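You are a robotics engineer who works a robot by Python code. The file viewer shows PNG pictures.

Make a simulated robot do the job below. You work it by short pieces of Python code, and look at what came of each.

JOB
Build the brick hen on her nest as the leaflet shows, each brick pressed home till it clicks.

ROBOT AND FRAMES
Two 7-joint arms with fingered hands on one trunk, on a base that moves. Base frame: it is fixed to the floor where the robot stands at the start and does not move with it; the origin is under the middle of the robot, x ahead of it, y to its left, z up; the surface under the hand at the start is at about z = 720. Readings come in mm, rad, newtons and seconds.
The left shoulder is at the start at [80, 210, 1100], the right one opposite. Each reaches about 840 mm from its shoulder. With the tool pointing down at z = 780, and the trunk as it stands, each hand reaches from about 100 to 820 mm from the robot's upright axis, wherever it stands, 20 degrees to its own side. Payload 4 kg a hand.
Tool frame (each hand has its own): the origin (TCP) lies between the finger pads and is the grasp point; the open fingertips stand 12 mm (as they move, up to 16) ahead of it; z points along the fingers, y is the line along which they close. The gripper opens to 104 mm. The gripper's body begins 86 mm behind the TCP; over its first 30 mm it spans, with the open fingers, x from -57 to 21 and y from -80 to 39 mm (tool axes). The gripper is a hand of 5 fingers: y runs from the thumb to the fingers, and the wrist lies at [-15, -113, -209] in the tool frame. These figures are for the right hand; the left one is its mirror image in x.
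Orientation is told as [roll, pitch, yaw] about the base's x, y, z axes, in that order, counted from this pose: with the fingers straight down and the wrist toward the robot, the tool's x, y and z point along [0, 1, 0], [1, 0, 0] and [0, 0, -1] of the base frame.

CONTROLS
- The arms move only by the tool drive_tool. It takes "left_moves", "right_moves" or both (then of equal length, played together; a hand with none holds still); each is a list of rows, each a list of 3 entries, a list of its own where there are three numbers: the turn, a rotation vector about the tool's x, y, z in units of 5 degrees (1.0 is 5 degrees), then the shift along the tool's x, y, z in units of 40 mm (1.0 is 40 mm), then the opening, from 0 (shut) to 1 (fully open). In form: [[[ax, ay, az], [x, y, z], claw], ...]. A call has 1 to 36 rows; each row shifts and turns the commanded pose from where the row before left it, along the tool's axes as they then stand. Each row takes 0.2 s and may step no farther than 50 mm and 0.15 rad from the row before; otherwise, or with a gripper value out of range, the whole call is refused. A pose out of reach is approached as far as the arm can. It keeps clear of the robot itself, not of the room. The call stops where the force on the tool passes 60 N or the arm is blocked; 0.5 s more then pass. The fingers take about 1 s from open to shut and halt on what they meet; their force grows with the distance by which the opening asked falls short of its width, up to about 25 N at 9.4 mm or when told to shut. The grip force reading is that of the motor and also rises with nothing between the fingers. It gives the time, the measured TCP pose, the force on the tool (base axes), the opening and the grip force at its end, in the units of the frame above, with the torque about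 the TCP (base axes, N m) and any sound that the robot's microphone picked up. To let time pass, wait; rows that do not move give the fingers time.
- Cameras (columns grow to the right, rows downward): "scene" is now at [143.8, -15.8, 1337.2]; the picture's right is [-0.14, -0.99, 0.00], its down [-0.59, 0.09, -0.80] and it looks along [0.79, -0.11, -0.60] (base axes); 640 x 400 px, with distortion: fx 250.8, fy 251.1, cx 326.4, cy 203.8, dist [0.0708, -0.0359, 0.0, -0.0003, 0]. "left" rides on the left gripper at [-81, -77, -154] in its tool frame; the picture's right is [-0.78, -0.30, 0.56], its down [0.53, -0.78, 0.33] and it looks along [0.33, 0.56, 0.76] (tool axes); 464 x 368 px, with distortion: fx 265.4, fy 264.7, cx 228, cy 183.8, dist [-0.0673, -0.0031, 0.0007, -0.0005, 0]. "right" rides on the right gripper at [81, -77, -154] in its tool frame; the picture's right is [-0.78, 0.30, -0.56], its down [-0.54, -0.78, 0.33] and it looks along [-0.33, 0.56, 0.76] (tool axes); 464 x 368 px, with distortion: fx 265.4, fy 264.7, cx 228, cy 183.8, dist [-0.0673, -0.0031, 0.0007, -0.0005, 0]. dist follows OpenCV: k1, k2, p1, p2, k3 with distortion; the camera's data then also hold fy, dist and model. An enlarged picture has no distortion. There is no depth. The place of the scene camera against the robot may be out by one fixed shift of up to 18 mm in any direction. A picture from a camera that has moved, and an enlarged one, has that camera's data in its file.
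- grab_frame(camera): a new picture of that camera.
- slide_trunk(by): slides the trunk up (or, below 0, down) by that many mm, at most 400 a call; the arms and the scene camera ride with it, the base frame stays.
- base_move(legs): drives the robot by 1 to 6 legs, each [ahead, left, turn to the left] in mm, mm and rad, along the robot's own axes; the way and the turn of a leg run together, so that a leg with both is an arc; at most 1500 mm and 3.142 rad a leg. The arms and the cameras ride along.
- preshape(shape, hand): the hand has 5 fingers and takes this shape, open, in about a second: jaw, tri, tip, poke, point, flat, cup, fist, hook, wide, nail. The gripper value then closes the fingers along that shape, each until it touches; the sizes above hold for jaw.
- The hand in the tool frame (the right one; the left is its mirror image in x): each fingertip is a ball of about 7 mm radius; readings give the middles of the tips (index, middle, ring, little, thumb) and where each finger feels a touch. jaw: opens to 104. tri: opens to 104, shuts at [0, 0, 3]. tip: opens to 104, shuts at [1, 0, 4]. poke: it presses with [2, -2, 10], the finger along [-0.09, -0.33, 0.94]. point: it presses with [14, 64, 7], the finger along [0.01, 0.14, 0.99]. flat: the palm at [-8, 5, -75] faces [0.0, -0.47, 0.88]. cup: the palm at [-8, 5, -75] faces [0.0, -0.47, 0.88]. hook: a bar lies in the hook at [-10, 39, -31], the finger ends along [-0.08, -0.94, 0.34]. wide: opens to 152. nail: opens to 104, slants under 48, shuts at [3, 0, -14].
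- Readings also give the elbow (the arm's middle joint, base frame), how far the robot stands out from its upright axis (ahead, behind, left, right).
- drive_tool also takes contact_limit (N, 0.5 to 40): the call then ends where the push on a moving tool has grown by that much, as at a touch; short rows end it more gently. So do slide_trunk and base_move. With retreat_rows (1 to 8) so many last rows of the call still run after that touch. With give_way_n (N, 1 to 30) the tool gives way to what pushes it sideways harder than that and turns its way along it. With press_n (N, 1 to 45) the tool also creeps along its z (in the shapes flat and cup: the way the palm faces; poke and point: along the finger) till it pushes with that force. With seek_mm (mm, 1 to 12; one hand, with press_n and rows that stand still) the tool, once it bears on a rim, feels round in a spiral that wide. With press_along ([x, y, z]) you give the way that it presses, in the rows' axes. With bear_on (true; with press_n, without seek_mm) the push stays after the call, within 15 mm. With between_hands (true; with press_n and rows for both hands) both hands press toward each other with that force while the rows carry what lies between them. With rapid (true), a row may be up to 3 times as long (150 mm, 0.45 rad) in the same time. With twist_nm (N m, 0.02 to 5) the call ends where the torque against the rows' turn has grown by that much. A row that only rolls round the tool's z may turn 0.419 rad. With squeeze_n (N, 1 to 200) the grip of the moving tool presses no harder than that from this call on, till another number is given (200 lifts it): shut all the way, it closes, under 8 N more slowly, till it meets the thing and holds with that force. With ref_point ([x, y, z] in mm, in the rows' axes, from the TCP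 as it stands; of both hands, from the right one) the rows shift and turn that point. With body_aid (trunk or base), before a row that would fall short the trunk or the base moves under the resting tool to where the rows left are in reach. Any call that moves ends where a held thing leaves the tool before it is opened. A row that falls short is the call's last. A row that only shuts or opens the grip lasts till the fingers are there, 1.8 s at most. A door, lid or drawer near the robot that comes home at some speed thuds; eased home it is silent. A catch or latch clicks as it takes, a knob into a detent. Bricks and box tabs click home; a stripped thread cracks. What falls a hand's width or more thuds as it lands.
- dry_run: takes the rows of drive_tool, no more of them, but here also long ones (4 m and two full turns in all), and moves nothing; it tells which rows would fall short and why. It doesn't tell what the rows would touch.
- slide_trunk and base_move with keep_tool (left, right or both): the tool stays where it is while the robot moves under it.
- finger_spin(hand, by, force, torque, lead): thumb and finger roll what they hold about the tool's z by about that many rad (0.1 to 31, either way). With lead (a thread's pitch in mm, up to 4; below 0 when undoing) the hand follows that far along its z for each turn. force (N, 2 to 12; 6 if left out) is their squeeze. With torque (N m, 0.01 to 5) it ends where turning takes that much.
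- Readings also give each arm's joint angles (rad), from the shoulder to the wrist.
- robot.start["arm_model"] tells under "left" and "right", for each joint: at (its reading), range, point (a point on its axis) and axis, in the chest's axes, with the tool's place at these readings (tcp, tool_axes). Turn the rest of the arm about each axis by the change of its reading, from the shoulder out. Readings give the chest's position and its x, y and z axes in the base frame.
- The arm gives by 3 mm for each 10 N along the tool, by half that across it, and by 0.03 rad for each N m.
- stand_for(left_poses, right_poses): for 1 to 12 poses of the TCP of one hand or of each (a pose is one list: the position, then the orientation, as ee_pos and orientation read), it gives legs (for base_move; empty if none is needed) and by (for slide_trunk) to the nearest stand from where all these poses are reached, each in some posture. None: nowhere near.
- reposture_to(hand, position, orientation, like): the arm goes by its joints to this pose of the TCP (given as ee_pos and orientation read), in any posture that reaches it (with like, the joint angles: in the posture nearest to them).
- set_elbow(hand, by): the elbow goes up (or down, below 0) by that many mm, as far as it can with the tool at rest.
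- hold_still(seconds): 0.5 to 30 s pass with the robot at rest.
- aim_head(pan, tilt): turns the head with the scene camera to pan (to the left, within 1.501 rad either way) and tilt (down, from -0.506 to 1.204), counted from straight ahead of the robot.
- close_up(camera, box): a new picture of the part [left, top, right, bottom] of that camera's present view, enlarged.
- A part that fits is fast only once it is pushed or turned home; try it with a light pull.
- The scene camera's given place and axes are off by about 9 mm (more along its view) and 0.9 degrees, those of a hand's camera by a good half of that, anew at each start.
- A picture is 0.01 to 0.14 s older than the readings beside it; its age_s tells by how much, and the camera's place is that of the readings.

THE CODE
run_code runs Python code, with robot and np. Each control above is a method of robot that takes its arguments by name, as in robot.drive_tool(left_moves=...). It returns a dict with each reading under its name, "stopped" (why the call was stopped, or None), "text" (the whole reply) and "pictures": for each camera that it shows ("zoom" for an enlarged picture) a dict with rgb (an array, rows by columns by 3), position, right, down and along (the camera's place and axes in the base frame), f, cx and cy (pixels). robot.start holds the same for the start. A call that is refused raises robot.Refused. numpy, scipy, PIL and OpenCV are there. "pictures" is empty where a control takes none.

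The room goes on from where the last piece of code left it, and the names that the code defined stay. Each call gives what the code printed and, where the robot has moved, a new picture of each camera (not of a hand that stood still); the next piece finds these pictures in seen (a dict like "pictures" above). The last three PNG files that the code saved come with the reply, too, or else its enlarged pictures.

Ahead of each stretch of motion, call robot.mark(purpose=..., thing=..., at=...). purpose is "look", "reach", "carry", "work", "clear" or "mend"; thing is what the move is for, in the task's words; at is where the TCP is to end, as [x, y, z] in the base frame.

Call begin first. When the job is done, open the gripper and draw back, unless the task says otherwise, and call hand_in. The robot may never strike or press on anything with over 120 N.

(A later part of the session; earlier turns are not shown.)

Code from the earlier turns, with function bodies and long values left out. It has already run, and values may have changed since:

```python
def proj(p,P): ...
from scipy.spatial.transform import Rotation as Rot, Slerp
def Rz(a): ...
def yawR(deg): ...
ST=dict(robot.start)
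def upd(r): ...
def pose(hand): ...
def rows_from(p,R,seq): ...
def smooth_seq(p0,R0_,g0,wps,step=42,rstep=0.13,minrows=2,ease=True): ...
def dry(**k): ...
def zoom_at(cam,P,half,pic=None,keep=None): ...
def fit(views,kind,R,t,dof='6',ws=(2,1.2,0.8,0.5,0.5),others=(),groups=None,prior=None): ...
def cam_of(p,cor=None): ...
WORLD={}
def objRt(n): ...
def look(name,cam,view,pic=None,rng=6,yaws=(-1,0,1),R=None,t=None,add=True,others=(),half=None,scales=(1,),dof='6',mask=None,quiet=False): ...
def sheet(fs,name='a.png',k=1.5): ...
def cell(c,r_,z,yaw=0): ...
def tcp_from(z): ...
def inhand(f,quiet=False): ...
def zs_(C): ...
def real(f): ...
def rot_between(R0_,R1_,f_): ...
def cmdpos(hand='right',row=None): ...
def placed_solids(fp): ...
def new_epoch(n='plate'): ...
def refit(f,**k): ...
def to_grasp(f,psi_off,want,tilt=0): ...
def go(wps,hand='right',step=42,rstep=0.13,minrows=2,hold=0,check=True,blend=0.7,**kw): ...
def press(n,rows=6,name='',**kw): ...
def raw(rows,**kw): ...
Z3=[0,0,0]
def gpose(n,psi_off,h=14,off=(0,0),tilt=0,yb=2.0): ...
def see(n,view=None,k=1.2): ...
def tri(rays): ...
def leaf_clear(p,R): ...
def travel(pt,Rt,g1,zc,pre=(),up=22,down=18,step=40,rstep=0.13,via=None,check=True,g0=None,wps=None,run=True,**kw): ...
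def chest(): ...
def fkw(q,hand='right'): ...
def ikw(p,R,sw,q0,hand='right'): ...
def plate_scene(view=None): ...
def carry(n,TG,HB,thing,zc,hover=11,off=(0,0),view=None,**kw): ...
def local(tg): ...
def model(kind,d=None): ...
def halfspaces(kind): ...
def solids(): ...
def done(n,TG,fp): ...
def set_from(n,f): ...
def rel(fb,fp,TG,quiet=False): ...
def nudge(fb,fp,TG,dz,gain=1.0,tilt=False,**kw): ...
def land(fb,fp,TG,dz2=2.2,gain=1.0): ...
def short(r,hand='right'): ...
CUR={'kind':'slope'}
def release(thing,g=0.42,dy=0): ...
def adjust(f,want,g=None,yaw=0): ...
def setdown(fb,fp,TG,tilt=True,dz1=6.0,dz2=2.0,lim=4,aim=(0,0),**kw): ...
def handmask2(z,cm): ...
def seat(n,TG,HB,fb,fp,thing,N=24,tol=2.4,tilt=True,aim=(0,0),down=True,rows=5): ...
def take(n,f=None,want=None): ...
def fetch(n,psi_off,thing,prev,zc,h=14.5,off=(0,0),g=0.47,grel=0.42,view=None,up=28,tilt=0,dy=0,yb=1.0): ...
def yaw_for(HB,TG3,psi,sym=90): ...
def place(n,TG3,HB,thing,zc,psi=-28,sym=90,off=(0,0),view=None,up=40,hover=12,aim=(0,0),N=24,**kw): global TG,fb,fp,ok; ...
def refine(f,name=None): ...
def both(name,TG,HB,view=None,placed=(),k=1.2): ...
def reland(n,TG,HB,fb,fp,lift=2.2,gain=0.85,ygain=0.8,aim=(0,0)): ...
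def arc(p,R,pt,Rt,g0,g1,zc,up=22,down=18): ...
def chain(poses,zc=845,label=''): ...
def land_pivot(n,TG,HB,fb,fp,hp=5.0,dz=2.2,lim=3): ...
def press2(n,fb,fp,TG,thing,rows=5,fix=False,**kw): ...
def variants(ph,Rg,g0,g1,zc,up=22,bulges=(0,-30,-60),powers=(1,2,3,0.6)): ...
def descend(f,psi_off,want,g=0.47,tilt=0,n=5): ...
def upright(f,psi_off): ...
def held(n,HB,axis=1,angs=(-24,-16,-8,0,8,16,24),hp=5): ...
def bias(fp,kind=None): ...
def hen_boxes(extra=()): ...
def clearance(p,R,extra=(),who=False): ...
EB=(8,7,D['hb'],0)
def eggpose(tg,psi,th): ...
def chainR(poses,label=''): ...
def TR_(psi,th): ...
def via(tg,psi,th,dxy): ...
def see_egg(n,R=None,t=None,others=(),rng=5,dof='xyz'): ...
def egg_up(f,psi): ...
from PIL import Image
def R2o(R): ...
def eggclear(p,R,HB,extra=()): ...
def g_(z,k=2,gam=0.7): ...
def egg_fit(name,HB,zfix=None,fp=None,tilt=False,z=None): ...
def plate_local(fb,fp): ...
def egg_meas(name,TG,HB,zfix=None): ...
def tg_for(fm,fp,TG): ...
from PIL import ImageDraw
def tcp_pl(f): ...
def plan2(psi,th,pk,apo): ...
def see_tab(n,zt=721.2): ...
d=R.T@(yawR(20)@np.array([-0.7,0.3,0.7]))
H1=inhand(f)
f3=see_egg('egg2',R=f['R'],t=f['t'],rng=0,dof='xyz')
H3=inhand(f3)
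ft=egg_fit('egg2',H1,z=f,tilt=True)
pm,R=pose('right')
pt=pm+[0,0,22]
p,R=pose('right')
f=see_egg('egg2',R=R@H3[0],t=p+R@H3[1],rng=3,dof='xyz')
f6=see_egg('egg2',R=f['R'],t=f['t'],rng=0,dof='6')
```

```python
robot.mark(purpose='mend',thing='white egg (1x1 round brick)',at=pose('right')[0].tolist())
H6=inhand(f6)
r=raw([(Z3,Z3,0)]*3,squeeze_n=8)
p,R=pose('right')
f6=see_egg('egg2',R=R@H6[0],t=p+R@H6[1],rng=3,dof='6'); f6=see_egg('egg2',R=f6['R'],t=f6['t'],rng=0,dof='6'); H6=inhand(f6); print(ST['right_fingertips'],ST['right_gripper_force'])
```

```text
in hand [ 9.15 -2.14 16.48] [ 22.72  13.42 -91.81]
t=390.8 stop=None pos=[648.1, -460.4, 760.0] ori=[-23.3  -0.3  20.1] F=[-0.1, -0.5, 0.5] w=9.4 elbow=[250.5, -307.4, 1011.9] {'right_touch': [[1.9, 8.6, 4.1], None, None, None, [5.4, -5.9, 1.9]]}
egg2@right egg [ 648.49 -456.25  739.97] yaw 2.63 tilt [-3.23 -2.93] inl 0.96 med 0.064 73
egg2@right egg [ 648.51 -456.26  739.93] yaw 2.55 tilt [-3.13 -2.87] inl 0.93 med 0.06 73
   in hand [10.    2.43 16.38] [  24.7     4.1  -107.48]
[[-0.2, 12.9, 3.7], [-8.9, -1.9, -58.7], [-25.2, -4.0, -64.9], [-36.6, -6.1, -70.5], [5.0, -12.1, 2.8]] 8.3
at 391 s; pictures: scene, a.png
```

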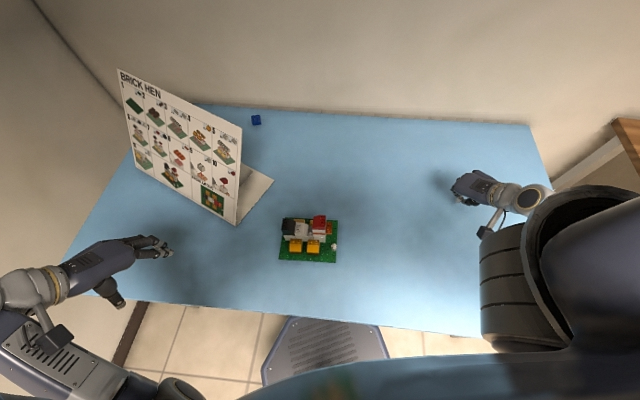

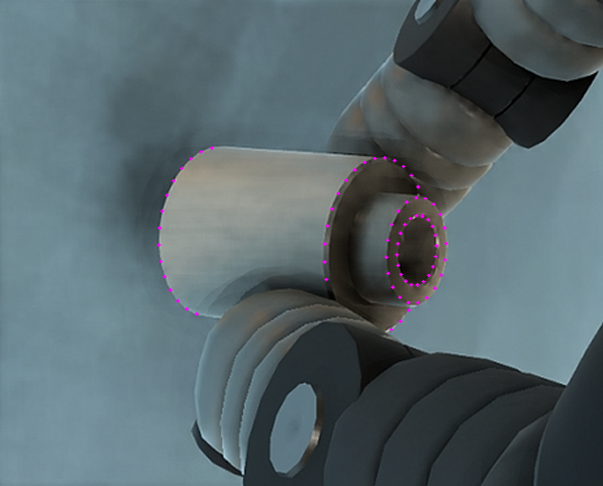

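```python
for i in range(2):
    r=upd(robot.hold_still(seconds=0.5)); print(r['t'],r['right_fingertips'][0],r['right_fingertips'][4],r.get('right_touch'),r['right_width'],r['right_gripper_force'])
    p,R=pose('right')
    f6=see_egg('egg2',R=R@H6[0],t=p+R@H6[1],rng=3,dof='6'); H6=inhand(f6)
```

```text
391.3 [-0.2, 12.9, 3.7] [4.3, -12.7, 3.0] [[2.3, 8.2, 4.1], None, None, None, [3.5, -6.3, 1.8]] 9.4 7.7
egg2@right egg [ 648.45 -456.69  739.95] yaw 2.37 tilt [-2.48 -2.51] inl 0.97 med 0.068 75
   in hand [ 9.64  2.21 16.51] [  24.36    4.79 -107.4 ]
391.8 [1.0, 12.3, 3.2] [1.1, -12.3, 3.7] [[2.3, 7.8, 4.1], None, None, None, [0.6, -6.7, 2.0]] 8.7 8.3
egg2@right egg [ 647.53 -458.85  740.49] yaw 6.1 tilt [-0.15 -0.14] inl 0.92 med 0.068 73
   in hand [ 7.85  0.61 16.68] [  22.56    5.63 -103.01]
at 392 s; pictures: scene, a.png
```

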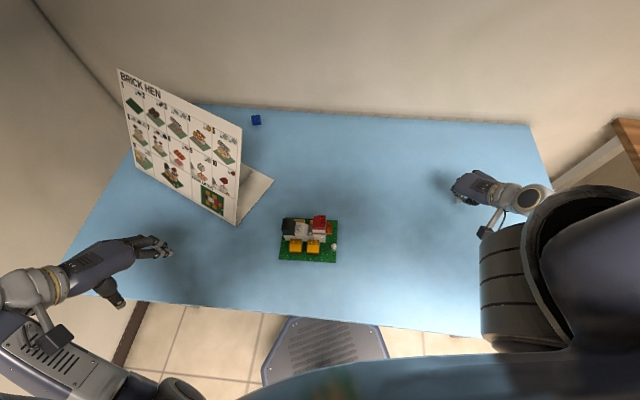

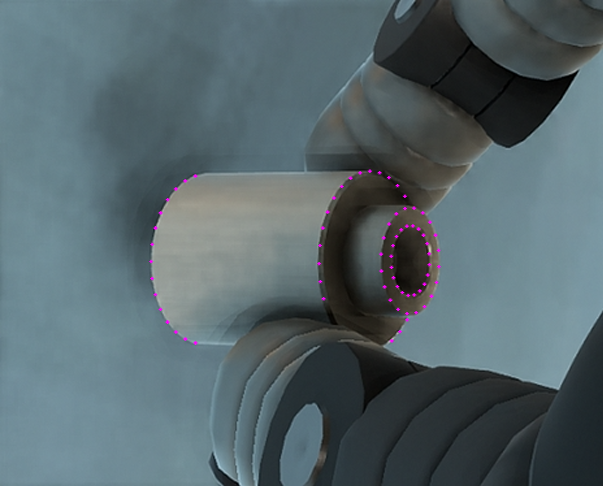

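```python
WORLD['plate']=np.array([712.1,-2.2,-116.5]); Rw,tw=objRt('plate')
pm,R=pose('right'); RB=TR_(85,-23.3)
HB2=(RB.T@Rz(np.radians(70)),np.array([7.85,0.4,16.4]))
pB=cell(*EB)[1]+[0,0,0.8]-RB@HB2[1]; print(pB,clearance(pB,RB,who=True))
for psi in (75,80,85,90,95): 
    R_=TR_(psi,-23.3); print(psi,clearance(cell(*EB)[1]-R_@HB2[1],R_,who=True),end=' ')
print()
wps=[(np.array([635,-380,778.]),rot_between(R,RB,0.2),0),(pB+Rw@[85,-60,30],RB,0),(pB+Rw@[20,-25,22],RB,0),(pB+Rw@[0,0,12],RB,0)]
seq=smooth_seq(cmdpos(),R,0,wps,36,0.13)
print([(round(clearance(p,R_)),eggclear(p,R_,HB2)) for p,R_,g in seq])
ext=[(pB+[0,0,z],RB,0) for z in (8,4,0,-6,0,10)]+[(pB+Rw@[20,-35,25],RB,0)]
print(dry(right_moves=rows_from(cmdpos(),R,seq+ext)))
```

```text
[637.68489692 -27.78970401 744.99550191] (7.4, 0)
75 (5.1, 0) 80 (6.2, 0) 85 (7.4, 0) 90 (7.5, 6) 95 (5.6, 7) 
[(30, 369.3), (37, 338.3), (45, 307.6), (45, 277.6), (44, 248.2), (44, 219.7), (44, 192.4), (43, 166.8), (43, 143.0), (43, 121.3), (42, 104.9), (42, 96.2), (41, 89.8), (38, 62.6), (34, 42.1), (18, 24.6), (7, 17.4)]
every row is in reach
at 392 s; pictures: scene
```

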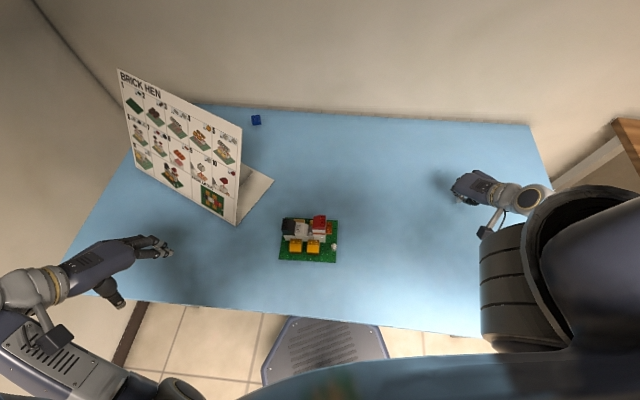

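```python
robot.mark(purpose='carry',thing='white egg (1x1 round brick)',at=pB.tolist())
r=travel(pB+[0,0,12],RB,0,None,wps=wps,step=36)
print(ST['right_fingertips'][0],ST['right_fingertips'][4])
fb,fp,H=both('egg2',EB,HB2)
```

```text
t=396.4 stop=None pos=[638.4, -29.0, 756.2] ori=[-23.1   0.1  85. ] F=[-0.2, 0.0, 0.4] w=9.2 elbow=[266.3, -207.9, 942.1] {'right_touch': [[1.9, 8.5, 3.4], None, None, None, [1.4, -7.0, 3.6]]}
   rows 17 leaf 262 err [ 0.7 -1.2 -0.8] [-0.1   0.22  0.03] q [-0.621, -0.511, 0.332, 2.032, 0.742, -1.04, -1.56]
[1.0, 12.3, 3.2] [1.1, -12.3, 3.7]
   plate [712.2  -3.7 720.9] -116.46 [0.19 0.1 ] inl 0.45 | brick inl 0.81 78   in hand [ 8.51  0.5  16.12] [  22.72    5.3  -102.43]
   brick - target (plate axes): [-0.86 -0.64 11.08] [ 7.0000e-02 -1.0000e-02 -1.7202e+02]
at 396 s; pictures: scene, right, a.png
```

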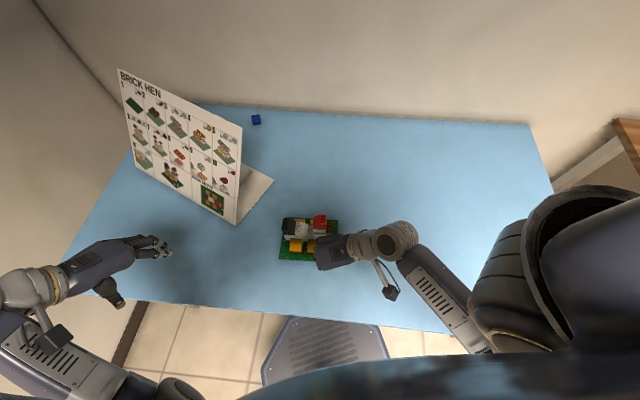

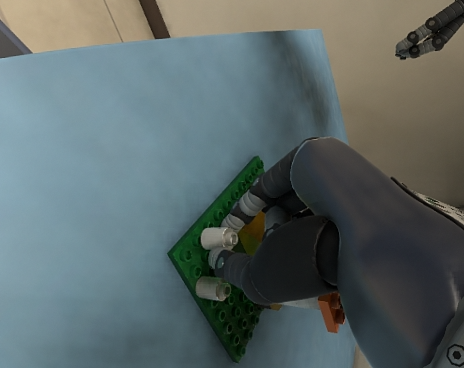

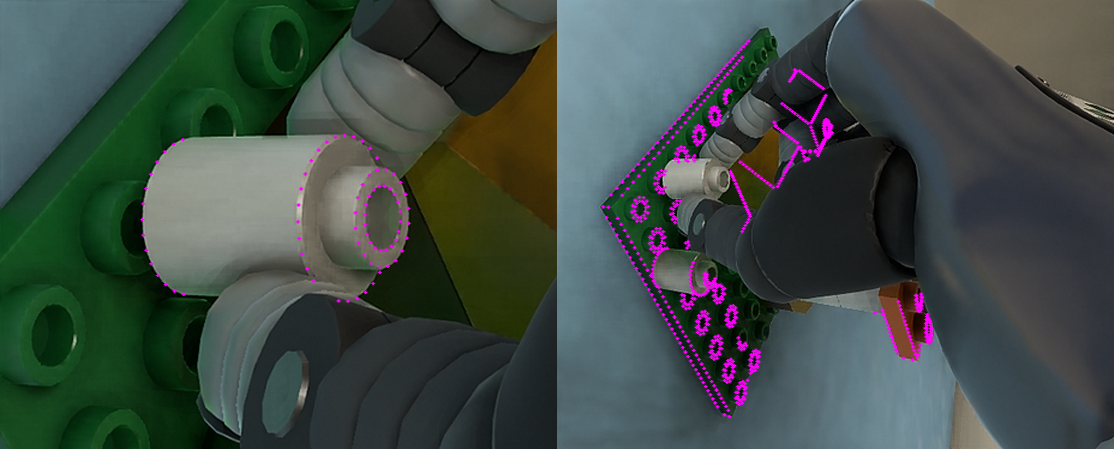

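```python
def egg2_meas(HB,zfix=None):
    fb,fp,H=both('egg2',EB,HB)
    f6=fit([(fb['z'],fb['cam'])],'egg',fb['R'],fb['t'],dof='6',ws=(1.0,0.7,0.5,0.4,0.35),others=fb['others']); f6.update(z=fb['z'],cam=fb['cam'],others=fb['others'])
    fl=plate_local(fb,fp); rel(fb,fl,EB); rel(f6,fl,EB); print('   tilt',f6['tilt'],f6['inl']); inhand(f6)
    out=[f6,fl]
    if zfix is not None:
        fz=egg_fit('egg2',HB,z=fb,zfix=6+zfix,fp=fl,tilt=True); rel(fz,fl,EB); print('   zfix tilt',fz['tilt'],fz['inl'])
    p,R=tcp_from(fp['z']); print('   tcp',(fl['R'].T@(p-fl['t'])-[56,-56,6]).round(2))
    sheet(out,'a.png',1.5); return fb,f6,fl,fp
fb,f6,fl,fp=egg2_meas(HB2)
zl=zoom_at('left',real(fb),39); g_(zl).save('b.png')
```

```text
plate [712.3  -3.7 720.9] -116.47 [0.17 0.1 ] inl 0.45 | brick inl 0.85 79   in hand [ 8.53  0.51 16.09] [  22.17    7.38 -107.56]
   brick - target (plate axes): [-0.84 -0.67 11.12] [ 1.1000e-01 -2.0000e-02 -1.7752e+02]
   local plate shift [0.08 0.25 0.  ] 0.6910112359550562 178
   brick - target (plate axes): [-0.92 -0.92 11.12] [ 1.1000e-01 -2.0000e-02 -1.7752e+02]
   brick - target (plate axes): [-1.4  -0.52 10.43] [   0.88    0.75 -178.65]
   tilt [1.29 0.41] 0.85
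   in hand [ 8.3   0.81 16.94] [  22.84    8.52 -108.32]
   tcp [-0.98  0.66 29.27]
at 396 s; pictures: a.png, b.png
```

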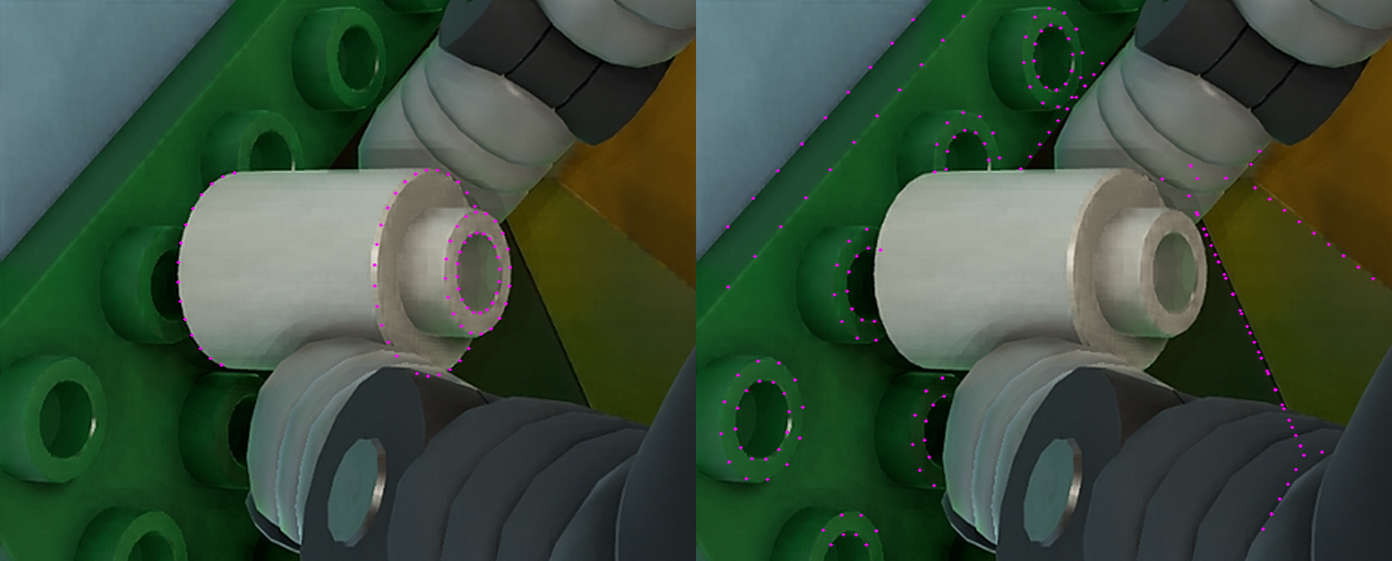

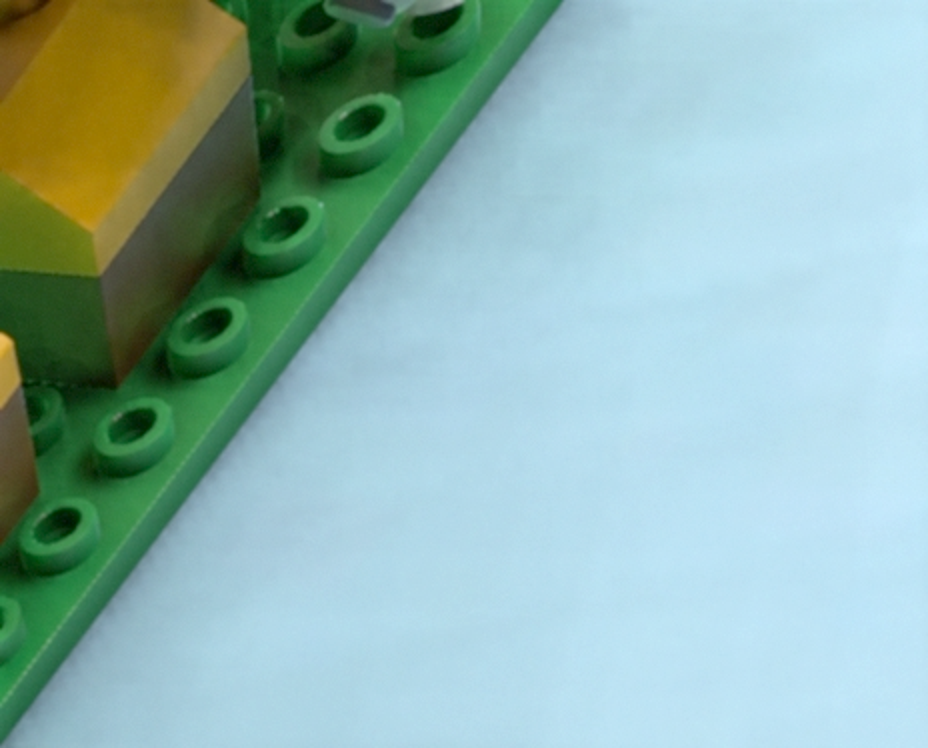

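```python
fm=dict(fb); fm['t']=(fb['t']+f6['t'])/2
HB2=inhand(fm)
def bias(fp,kind=None,_b=bias):
    return np.zeros(2) if (kind or CUR['kind'])=='egg' else _b(fp,kind)
r=setdown(fm,fl,tg_for(fm,fl,EB),tilt=False,dz1=6.5,dz2=2.0,lim=3)
fb,f6,fl,fp=egg2_meas(HB2,zfix=4.2)
zl=zoom_at('left',real(fb),39); g_(zl).crop((200,0,700,300)).resize((1000,600),Image.BICUBIC).save('b.png')
```

```text
in hand [ 8.41  0.66 16.51] [  22.17    7.38 -107.56]
t=397.3 stop=None pos=[638.5, -30.3, 749.4] ori=[-23.1   0.1  85. ] F=[0.9, 0.1, 0.1] w=10.2 elbow=[267.5, -204.3, 945.2] {'right_touch': [[1.9, 7.5, 4.0], None, None, None, [0.8, -6.9, 3.8]]}
   e0 [-0.4 -0.6 -0.9]
   plate [712.2  -4.4 720.8] -116.38 [ 0.15 -0.17] inl 0.42 | brick inl 0.82 72   in hand [ 8.6  -0.02 14.91] [  22.34    6.82 -106.15]
   brick - target (plate axes): [0.8  1.27 4.06] [ 0.0000e+00  1.3000e-01 -1.7609e+02]
   local plate shift [-0.07  0.24  0.  ] 0.6883116883116883 154
   brick - target (plate axes): [0.88 1.03 4.06] [ 0.0000e+00  1.3000e-01 -1.7609e+02]
   brick - target (plate axes): [0.21 2.08 2.66] [   1.03    2.56 -174.15]
   tilt [2.01 1.87] 0.9305555555555556
   in hand [ 8.03  0.22 16.67] [  23.68    8.32 -103.41]
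   brick - target (plate axes): [1.3  1.09 4.2 ] [  -0.53    1.   -177.6 ]
   zfix tilt [0.07 0.96] 0.8194444444444444
   tcp [ 0.09  2.88 21.15]
at 397 s; pictures: scene, right, a.png, b.png
```

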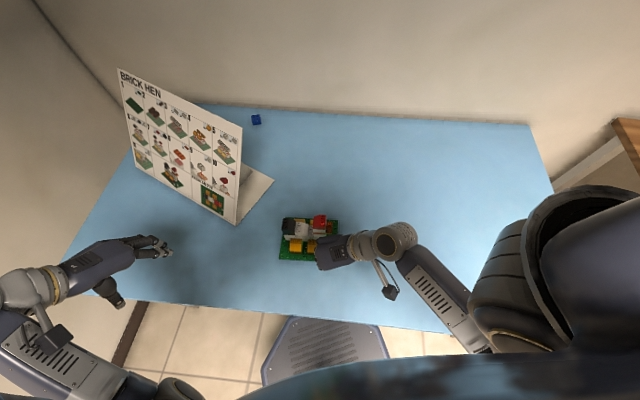

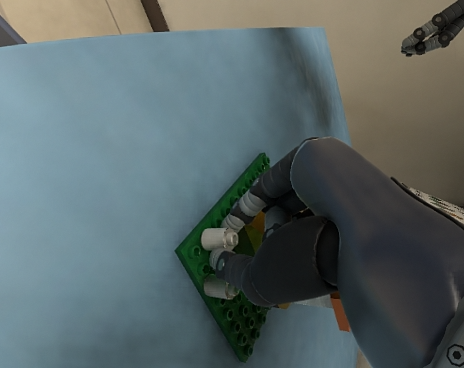

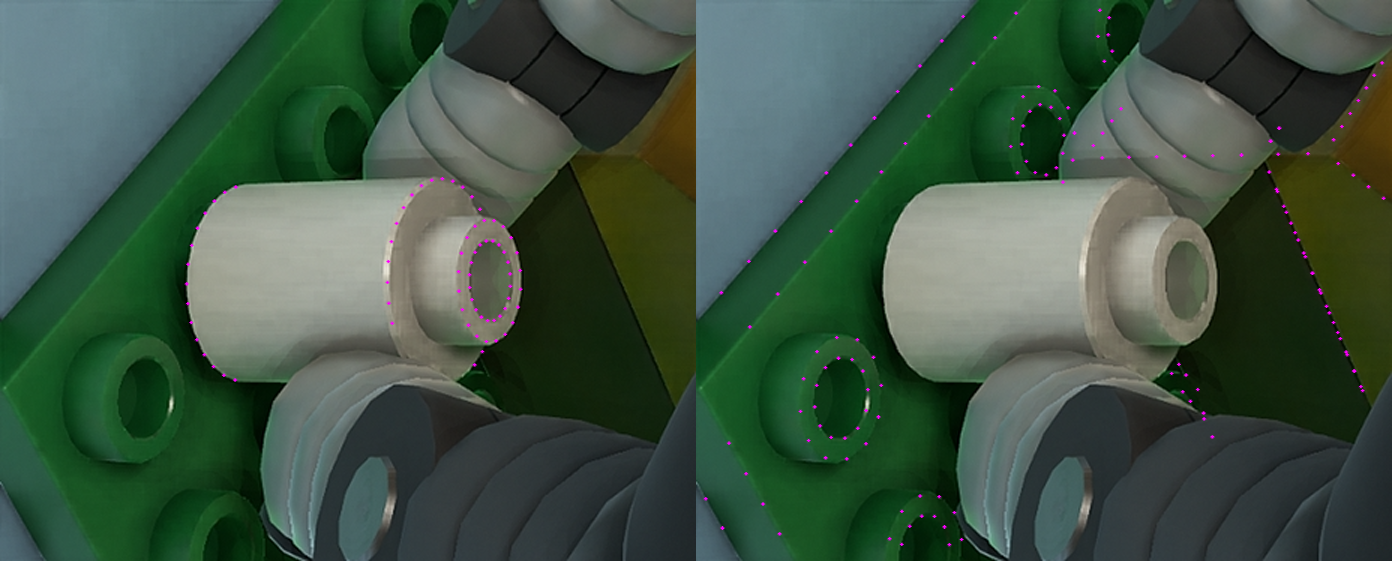

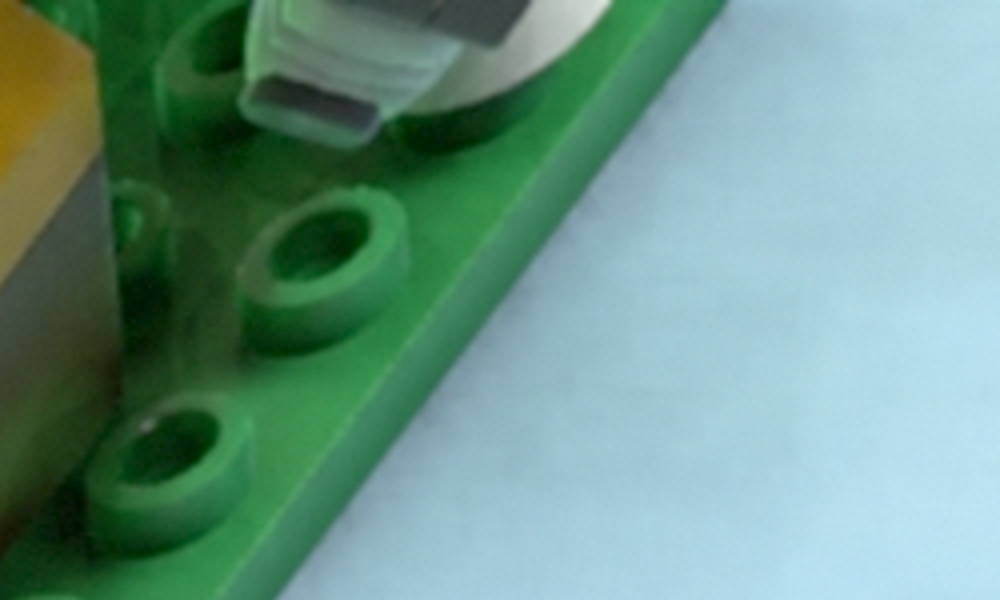

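```python
def left_rel(fb,fl,zs=(2.5,3.2,4.2,5.0)):
    fL=look('plate','left',None,rng=6,add=False,quiet=True); print('left plate',fL['t'].round(1),round(fL['yaw'],2),fL['tilt'],round(fL['inl'],2))
    zl=zoom_at('left',real(fb),39); cm=cam_of(zl)
    fL2=fit([(zl,cm)],'build',fL['R'],fL['t'],dof='xy',ws=(1.5,1.0,0.7,0.5)); fL2.update(z=zl,cam=cm,others=()); print('  local',(fL2['t']-fL['t']).round(2),fL2['inl'])
    zc=dict(zl); zc.update(position=cm[1],right=cm[0][:,0],down=cm[0][:,1],along=cm[0][:,2])
    x0,y0,x1,y1=150,0,290,70; k=10
    I=g_(zl,1,0.6).crop((x0,y0,x1,y1)).resize(((x1-x0)*k,(y1-y0)*k),Image.BICUBIC); dr=ImageDraw.Draw(I); a=np.linspace(0,2*np.pi,60)
    def circ(c,rad,col):
        uv=proj(zc,fL2['t']+(np.array(c)+np.c_[rad*np.cos(a),rad*np.sin(a),0*a])@fL2['R'].T)
        for u,v in uv: x=(u+0.5-x0)*k;y=(v+0.5-y0)*k; dr.ellipse([x-2,y-2,x+2,y+2],fill=col)
    circ([56,-56,6],4.55,'cyan'); circ([40,-56,6],4.55,'cyan'); circ([40,-56,10.2],4.55,'cyan')
    Cp=fl['R'].T@(fb['cam'][1]-fl['t']); tp=fl['R'].T@(fb['t']-fl['t'])
    for zz,col in zip(zs,['red','yellow','magenta','blue']):
        c=Cp+(tp-Cp)*(6+zz-Cp[2])/(tp[2]-Cp[2]); print(col,(c-[56,-56,6]).round(2)); circ(c,7.78,col)
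    I.save('b.png'); return fL2
fL2=left_rel(fb,fl)
```

```text
left plate [716.3  -4.9 724.4] -117.14 [-0.13 -0.11] 0.22
  local [-0.07  0.31  0.  ] 0.4726775956284153
red [-0.55  2.25  2.5 ]
yellow [0.09 1.7  3.2 ]
magenta [1.01 0.92 4.2 ]
blue [1.75 0.29 5.  ]
at 397 s; pictures: b.png
```

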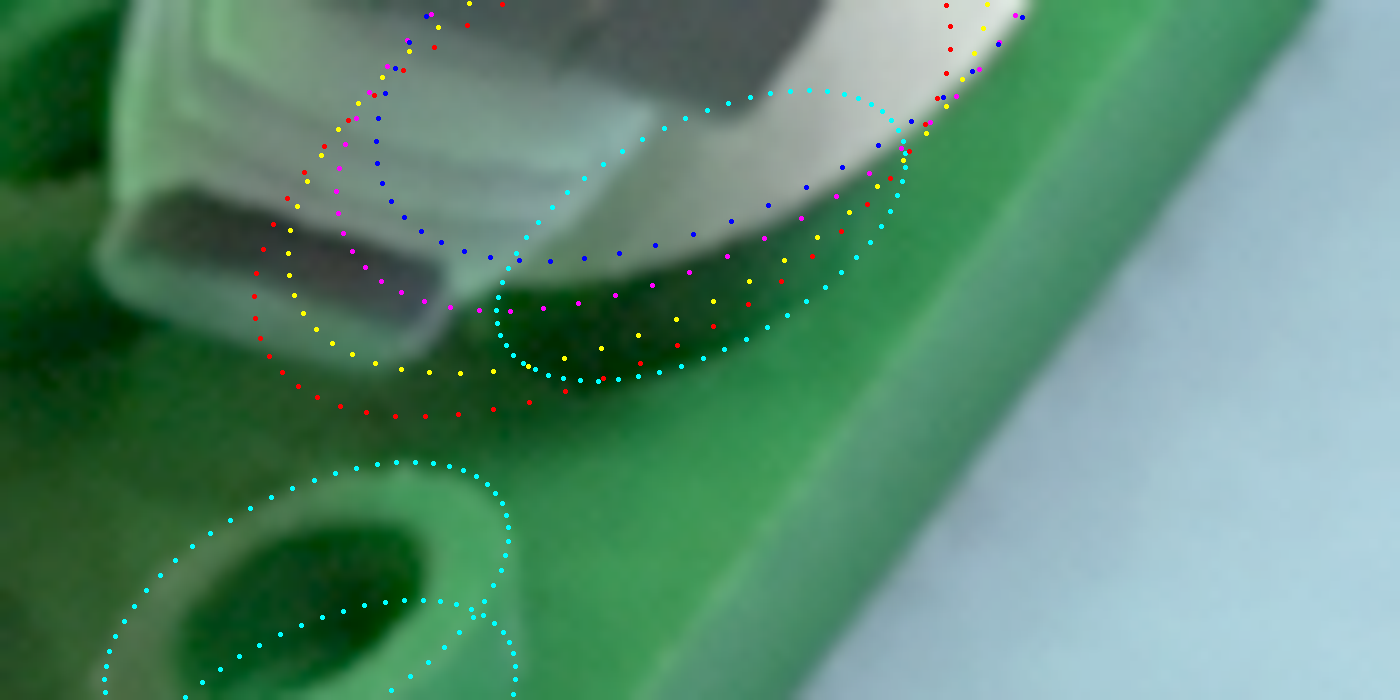

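```python
p,R=pose('right'); print(p,cmdpos())
d1=R.T@(fl['R']@[-1.1,-0.85,0.3]); d2=R.T@np.array([0,0,-1.8])
r=raw([(Z3,d1,0),(Z3,Z3,0),(Z3,d2,0)],contact_limit=3)
fb,f6,fl,fp=egg2_meas(HB2,zfix=4.2)
fL2=left_rel(fb,fl,zs=(1.2,2.2,3.2,4.2))
```

```text
[638.5 -30.3 749.4] [638.79351521 -29.5642176  748.08685462]
t=398.2 stop=None pos=[639.8, -27.6, 748.7] ori=[-23.1   0.1  85. ] F=[-1.1, 0.1, 2.7] w=10.6 elbow=[267.5, -204.3, 945.2] {'right_touch': [[1.3, 7.6, 2.1], None, None, None, [1.5, -6.5, 3.0]]}
   plate [710.4  -3.9 720.9] -116.38 [ 0.12 -0.13] inl 0.45 | brick inl 0.79 72   in hand [ 8.06  0.22 15.22] [  21.63    8.87 -111.31]
   brick - target (plate axes): [-1.16  0.19  3.54] [-3.000e-02  2.000e-02  1.784e+02]
   local plate shift [-0.13  0.24  0.  ] 0.6762589928057554 139
   brick - target (plate axes): [-1.03 -0.05  3.54] [-3.000e-02  2.000e-02  1.784e+02]
   brick - target (plate axes): [-1.03  0.78  2.61] [   0.41    3.17 -179.41]
   tilt [1.87 2.55] 0.9178082191780822
   in hand [ 7.72 -0.09 16.38] [  22.58   10.98 -108.05]
   brick - target (plate axes): [ 0.15 -0.25  4.19] [  -0.93    1.57 -177.6 ]
   zfix tilt [-0.09  1.69] 0.8918918918918919
   tcp [-1.34  1.3  20.72]
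left plate [716.2  -4.9 724.7] -117.03 [-0.12  0.13] 0.22
  local [-0.11  0.89  0.  ] 0.49142857142857144
red [-3.2   1.79  1.2 ]
yellow [-2.27  1.    2.2 ]
magenta [-1.35  0.22  3.2 ]
blue [-0.42 -0.57  4.2 ]
at 398 s; pictures: scene, a.png, b.png
```

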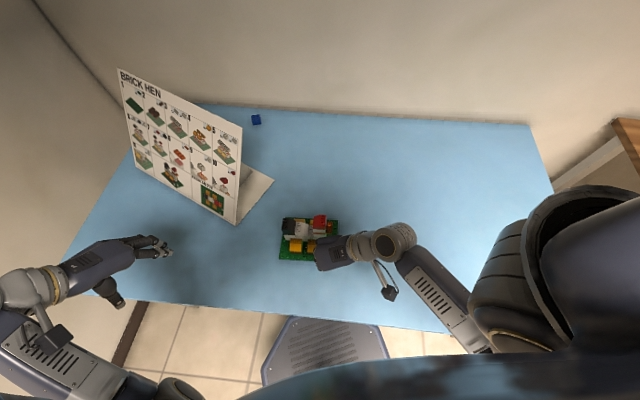

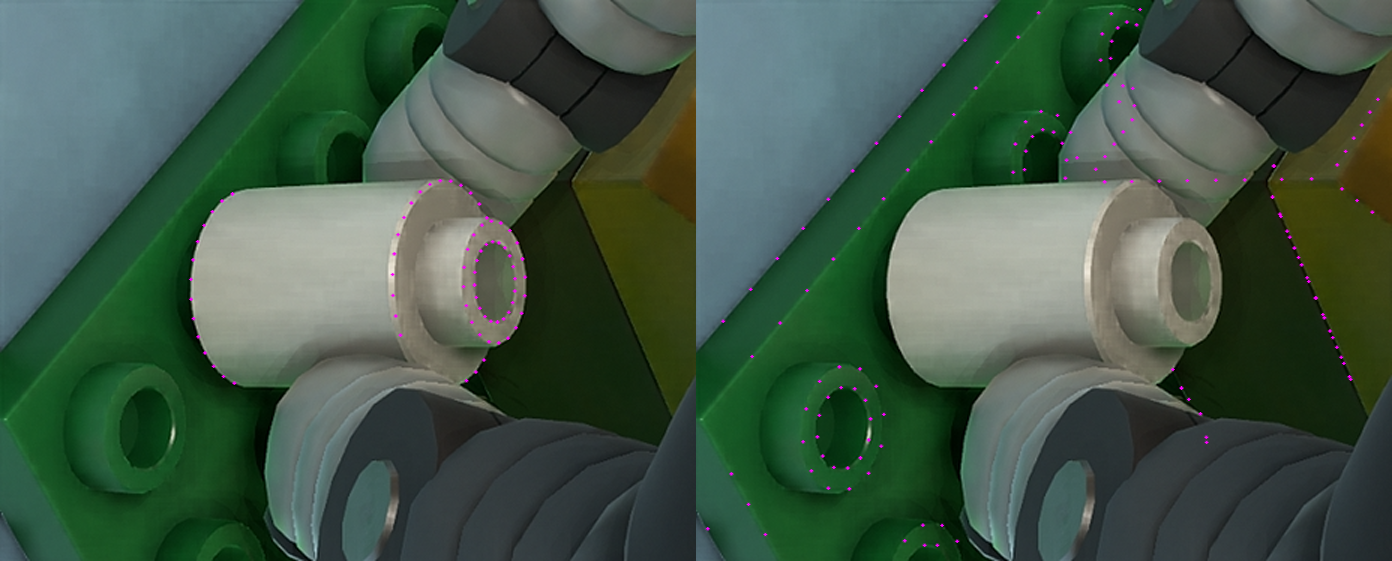

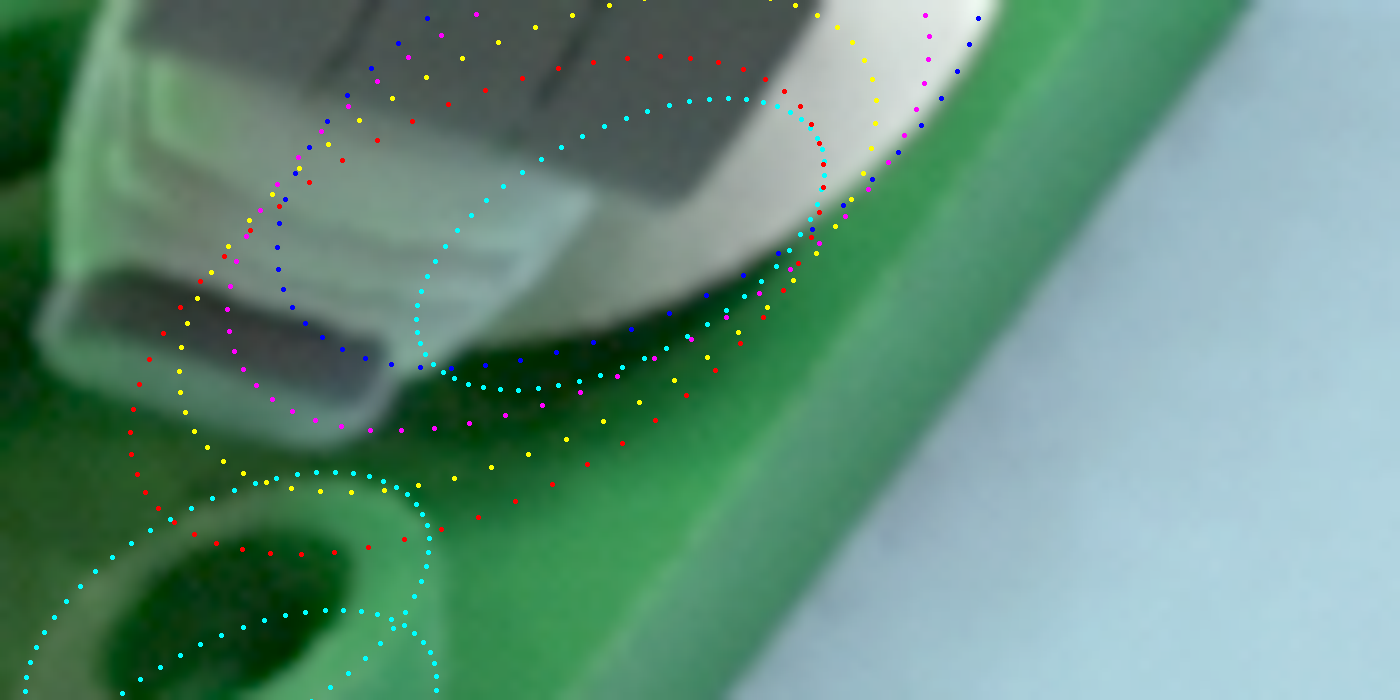

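```python
p,R=pose('right'); robot.mark(purpose='work',thing='white egg (1x1 round brick)',at=(p-[0,0,4]).tolist())
d=R.T@(fl['R']@[0.1,0.25,0])
r=raw([(Z3,d,0)]+[(Z3,Z3,0)]*4,press_n=15,press_along=(R.T@[0,0,-1.]).tolist(),squeeze_n=14); print(r.get('heard'))
fb,f6,fl,fp=egg2_meas(HB2,zfix=0.0)
fL2=left_rel(fb,fl,zs=(0,1.2,2.2,4.2))
```

```text
t=399.3 stop=None pos=[638.7, -28.3, 743.7] ori=[-23.3  -0.3  85. ] F=[-2.1, -0.7, 14.5] w=9.7 elbow=[266.9, -209.1, 941.1] {'right_touch': [[3.0, 9.0, 5.7], None, None, None, [-0.3, -9.0, 2.6]]}
None
   plate [710.9  -3.3 722. ] -116.11 [ 0.19 -0.19] inl 0.41 | brick inl 0.71 65   in hand [ 6.76  1.13 16.41] [  21.75    8.51 -110.37]
   brick - target (plate axes): [-4.77  1.65 -1.6 ] [ -0.22  -0.36 179.18]
   local plate shift [-0.13  0.34  0.  ] 0.6158940397350994 151
   brick - target (plate axes): [-4.64  1.31 -1.6 ] [ -0.22  -0.36 179.18]
   brick - target (plate axes): [-3.98  3.7  -2.93] [ -4.36   4.89 165.61]
   tilt [0.04 6.35] 0.9230769230769231
   in hand [ 5.47 -0.35 18.43] [  15.57   18.26 -121.45]
   brick - target (plate axes): [-0.61 -0.79 -0.  ] [  -0.18    2.63 -177.84]
   zfix tilt [1.09 2.29] 0.38461538461538464
   tcp [-3.37  1.39 16.15]
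left plate [715.6  -4.6 726.2] -116.85 [-0.35  0.05] 0.23
  local [-0.16  0.56  0.  ] 0.5103626943005182
red [-3.13  0.02  0.  ]
yellow [-1.99 -0.95  1.2 ]
magenta [-1.05 -1.76  2.2 ]
blue [ 0.84 -3.38  4.2 ]
at 399 s; pictures: scene, right, a.png, b.png
```

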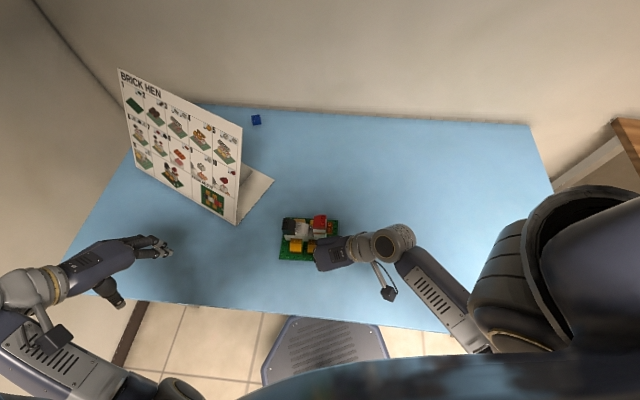

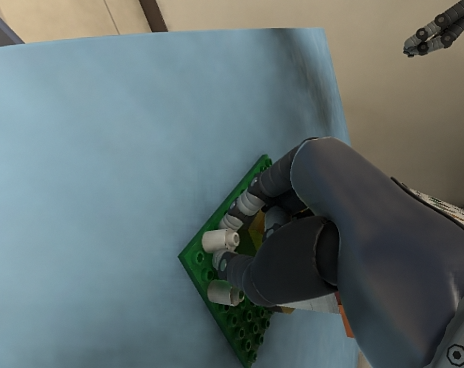

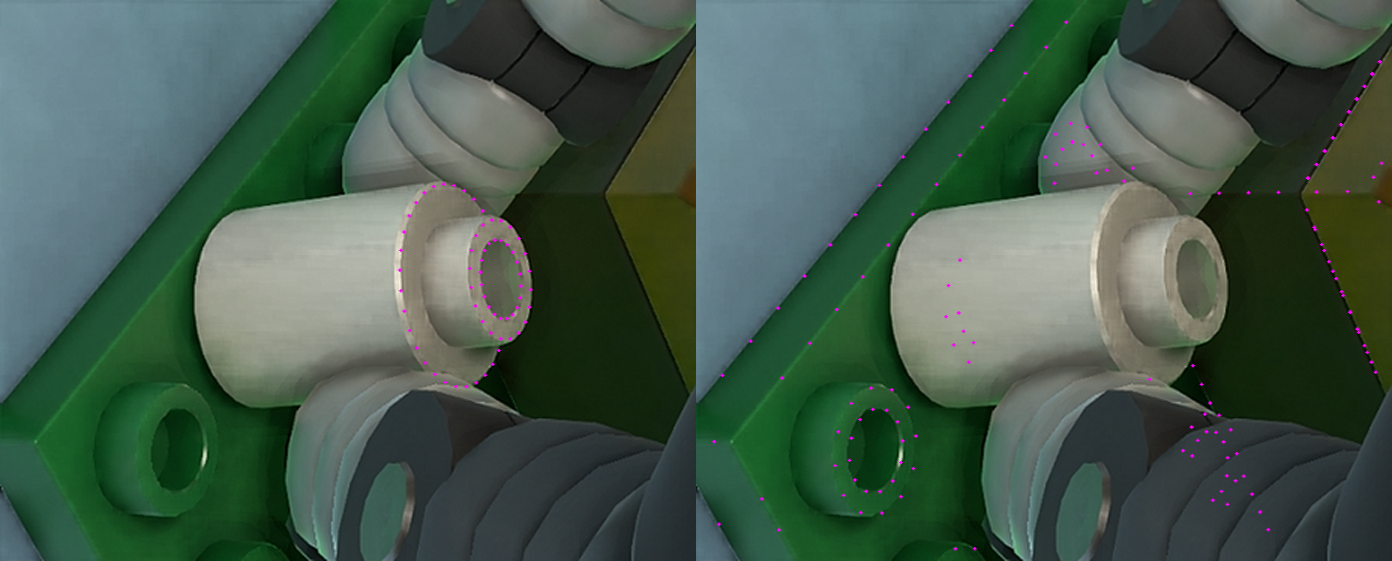

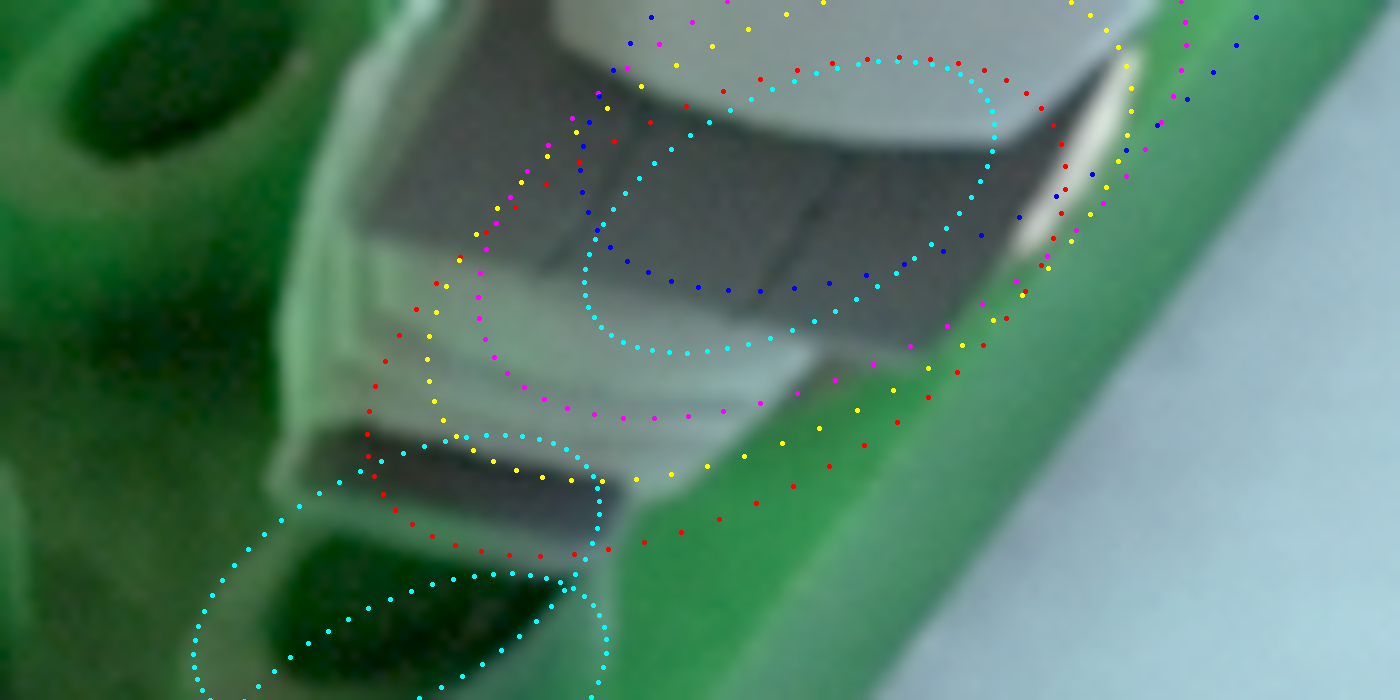

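```python
def egg_on(name,TG,fl,z,cm,others=()):
    best=None
    for tx in (-6,0,6):
        for ty in (-6,0,6):
            R0=fl['R']@Rot.from_euler('xy',[tx,ty],degrees=True).as_matrix(); t0=fl['t']+fl['R']@np.array([(TG[0]-4.5)*16,(3.5-TG[1])*16,TG[2]+0.5])
            f=fit([(z,cm)],'egg',R0,t0,dof='6',ws=(1.5,1.0,0.7,0.5,0.35),others=others); f.update(z=z,cam=cm,others=others)
            if best is None or f['inl']*f['n']>best['inl']*best['n']: best=f
    t=fl['R'].T@(best['t']-fl['t'])-[(TG[0]-4.5)*16,(3.5-TG[1])*16,TG[2]]; ax=fl['R'].T@best['R'][:,2]
    print('foot',t.round(2),'lean deg (plate x,y)',np.degrees(ax[:2]).round(1),'inl',round(best['inl'],2),best['n']); return best,t,ax
fe,t_,ax=egg_on('egg2',EB,fl,fb['z'],fb['cam']); sheet([fe],'a.png',2)
print(ST['right_fingertips'],ST['right_gripper_force'],pose('right')[0],cmdpos())
```

```text
foot [-1.75  1.83 -1.22] lean deg (plate x,y) [-6.5 -2.6] inl 0.93 80
[[1.8, 11.4, 3.4], [-8.9, -1.9, -58.7], [-25.2, -4.0, -64.9], [-36.6, -6.1, -70.5], [-1.8, -11.7, 3.2]] 13.7 [638.7 -28.3 743.7] [639.28673666 -28.07121526 737.18135462]
at 399 s; pictures: scene, a.png
```

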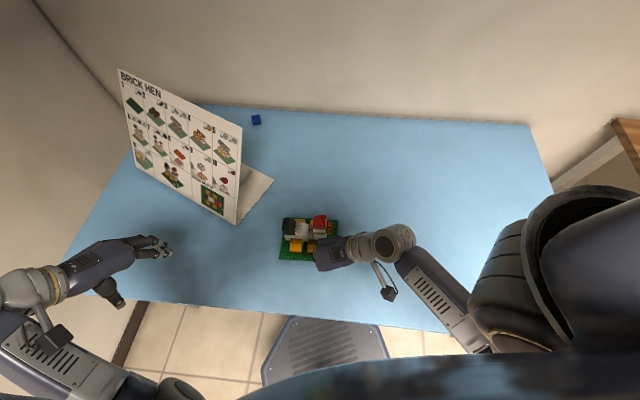

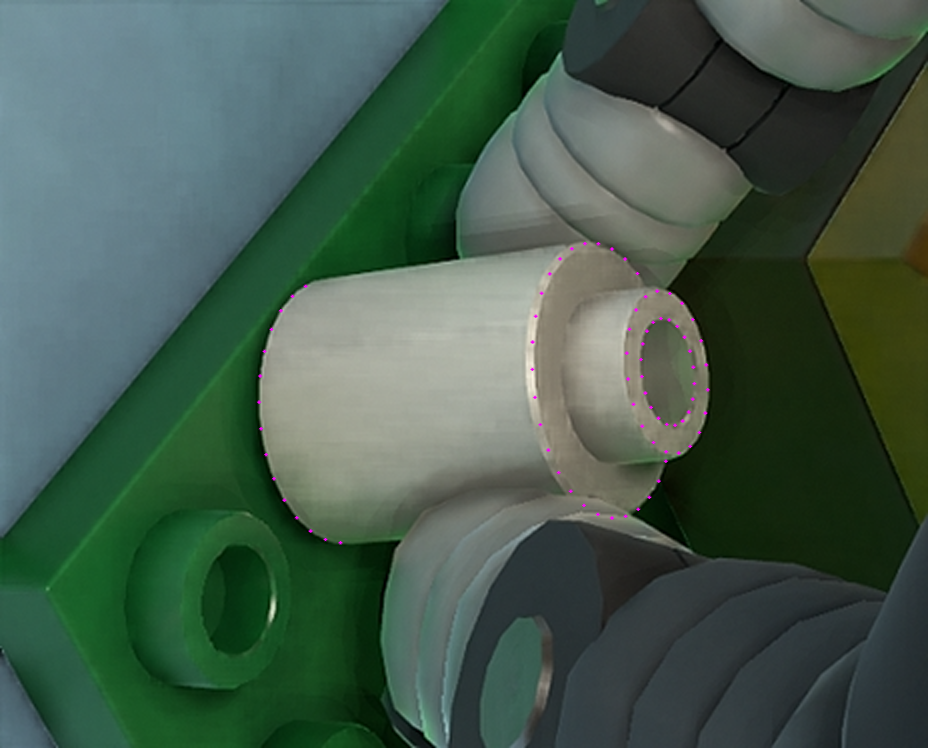

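```python
p,R=pose('right')
d=R.T@(fl['R']@[2.1,0.7,0])
r=raw([(Z3,d*0.5,0),(Z3,d*0.5,0)]+[(Z3,Z3,0)]*3,press_n=16,press_along=(R.T@[0,0,-1.]).tolist()); print(r.get('heard'))
fb,f6,fl,fp=egg2_meas(HB2)
fe,t_,ax=egg_on('egg2',EB,fl,fb['z'],fb['cam']); sheet([fe],'a.png',2)
```

```text
t=400.5 stop=None pos=[638.8, -29.2, 742.3] ori=[-23.6  -0.6  85.1] F=[-0.4, 0.2, 16.4] w=11.0 elbow=[264.1, -207.2, 944.8] {'right_touch': [[3.7, 9.3, 6.2], None, None, None, [1.4, -8.0, 1.5]], 'heard': 'click'}
click
   plate [710.2  -3.6 721.2] -116.21 [ 0.07 -0.17] inl 0.38 | brick inl 0.94 62   in hand [ 9.1  -1.06 12.94] [  22.53    6.24 -104.76]
   brick - target (plate axes): [-0.5   0.34 -0.27] [  -0.2    -0.52 -174.68]
   local plate shift [-0.16  0.28  0.  ] 0.5816993464052288 153
   brick - target (plate axes): [-0.34  0.06 -0.27] [  -0.2    -0.52 -174.68]
   brick - target (plate axes): [ 5.1  -4.24  4.02] [   0.68    0.3  -121.95]
   tilt [0.5  0.45] 0.7972972972972973
   in hand [12.86 -4.54  6.59] [ 20.24 -13.3  -55.44]
   tcp [-2.37  2.64 15.25]
foot [-1.82  1.5  -1.85] lean deg (plate x,y) [-0.5  0.3] inl 0.92 77
at 401 s; pictures: scene, a.png
```

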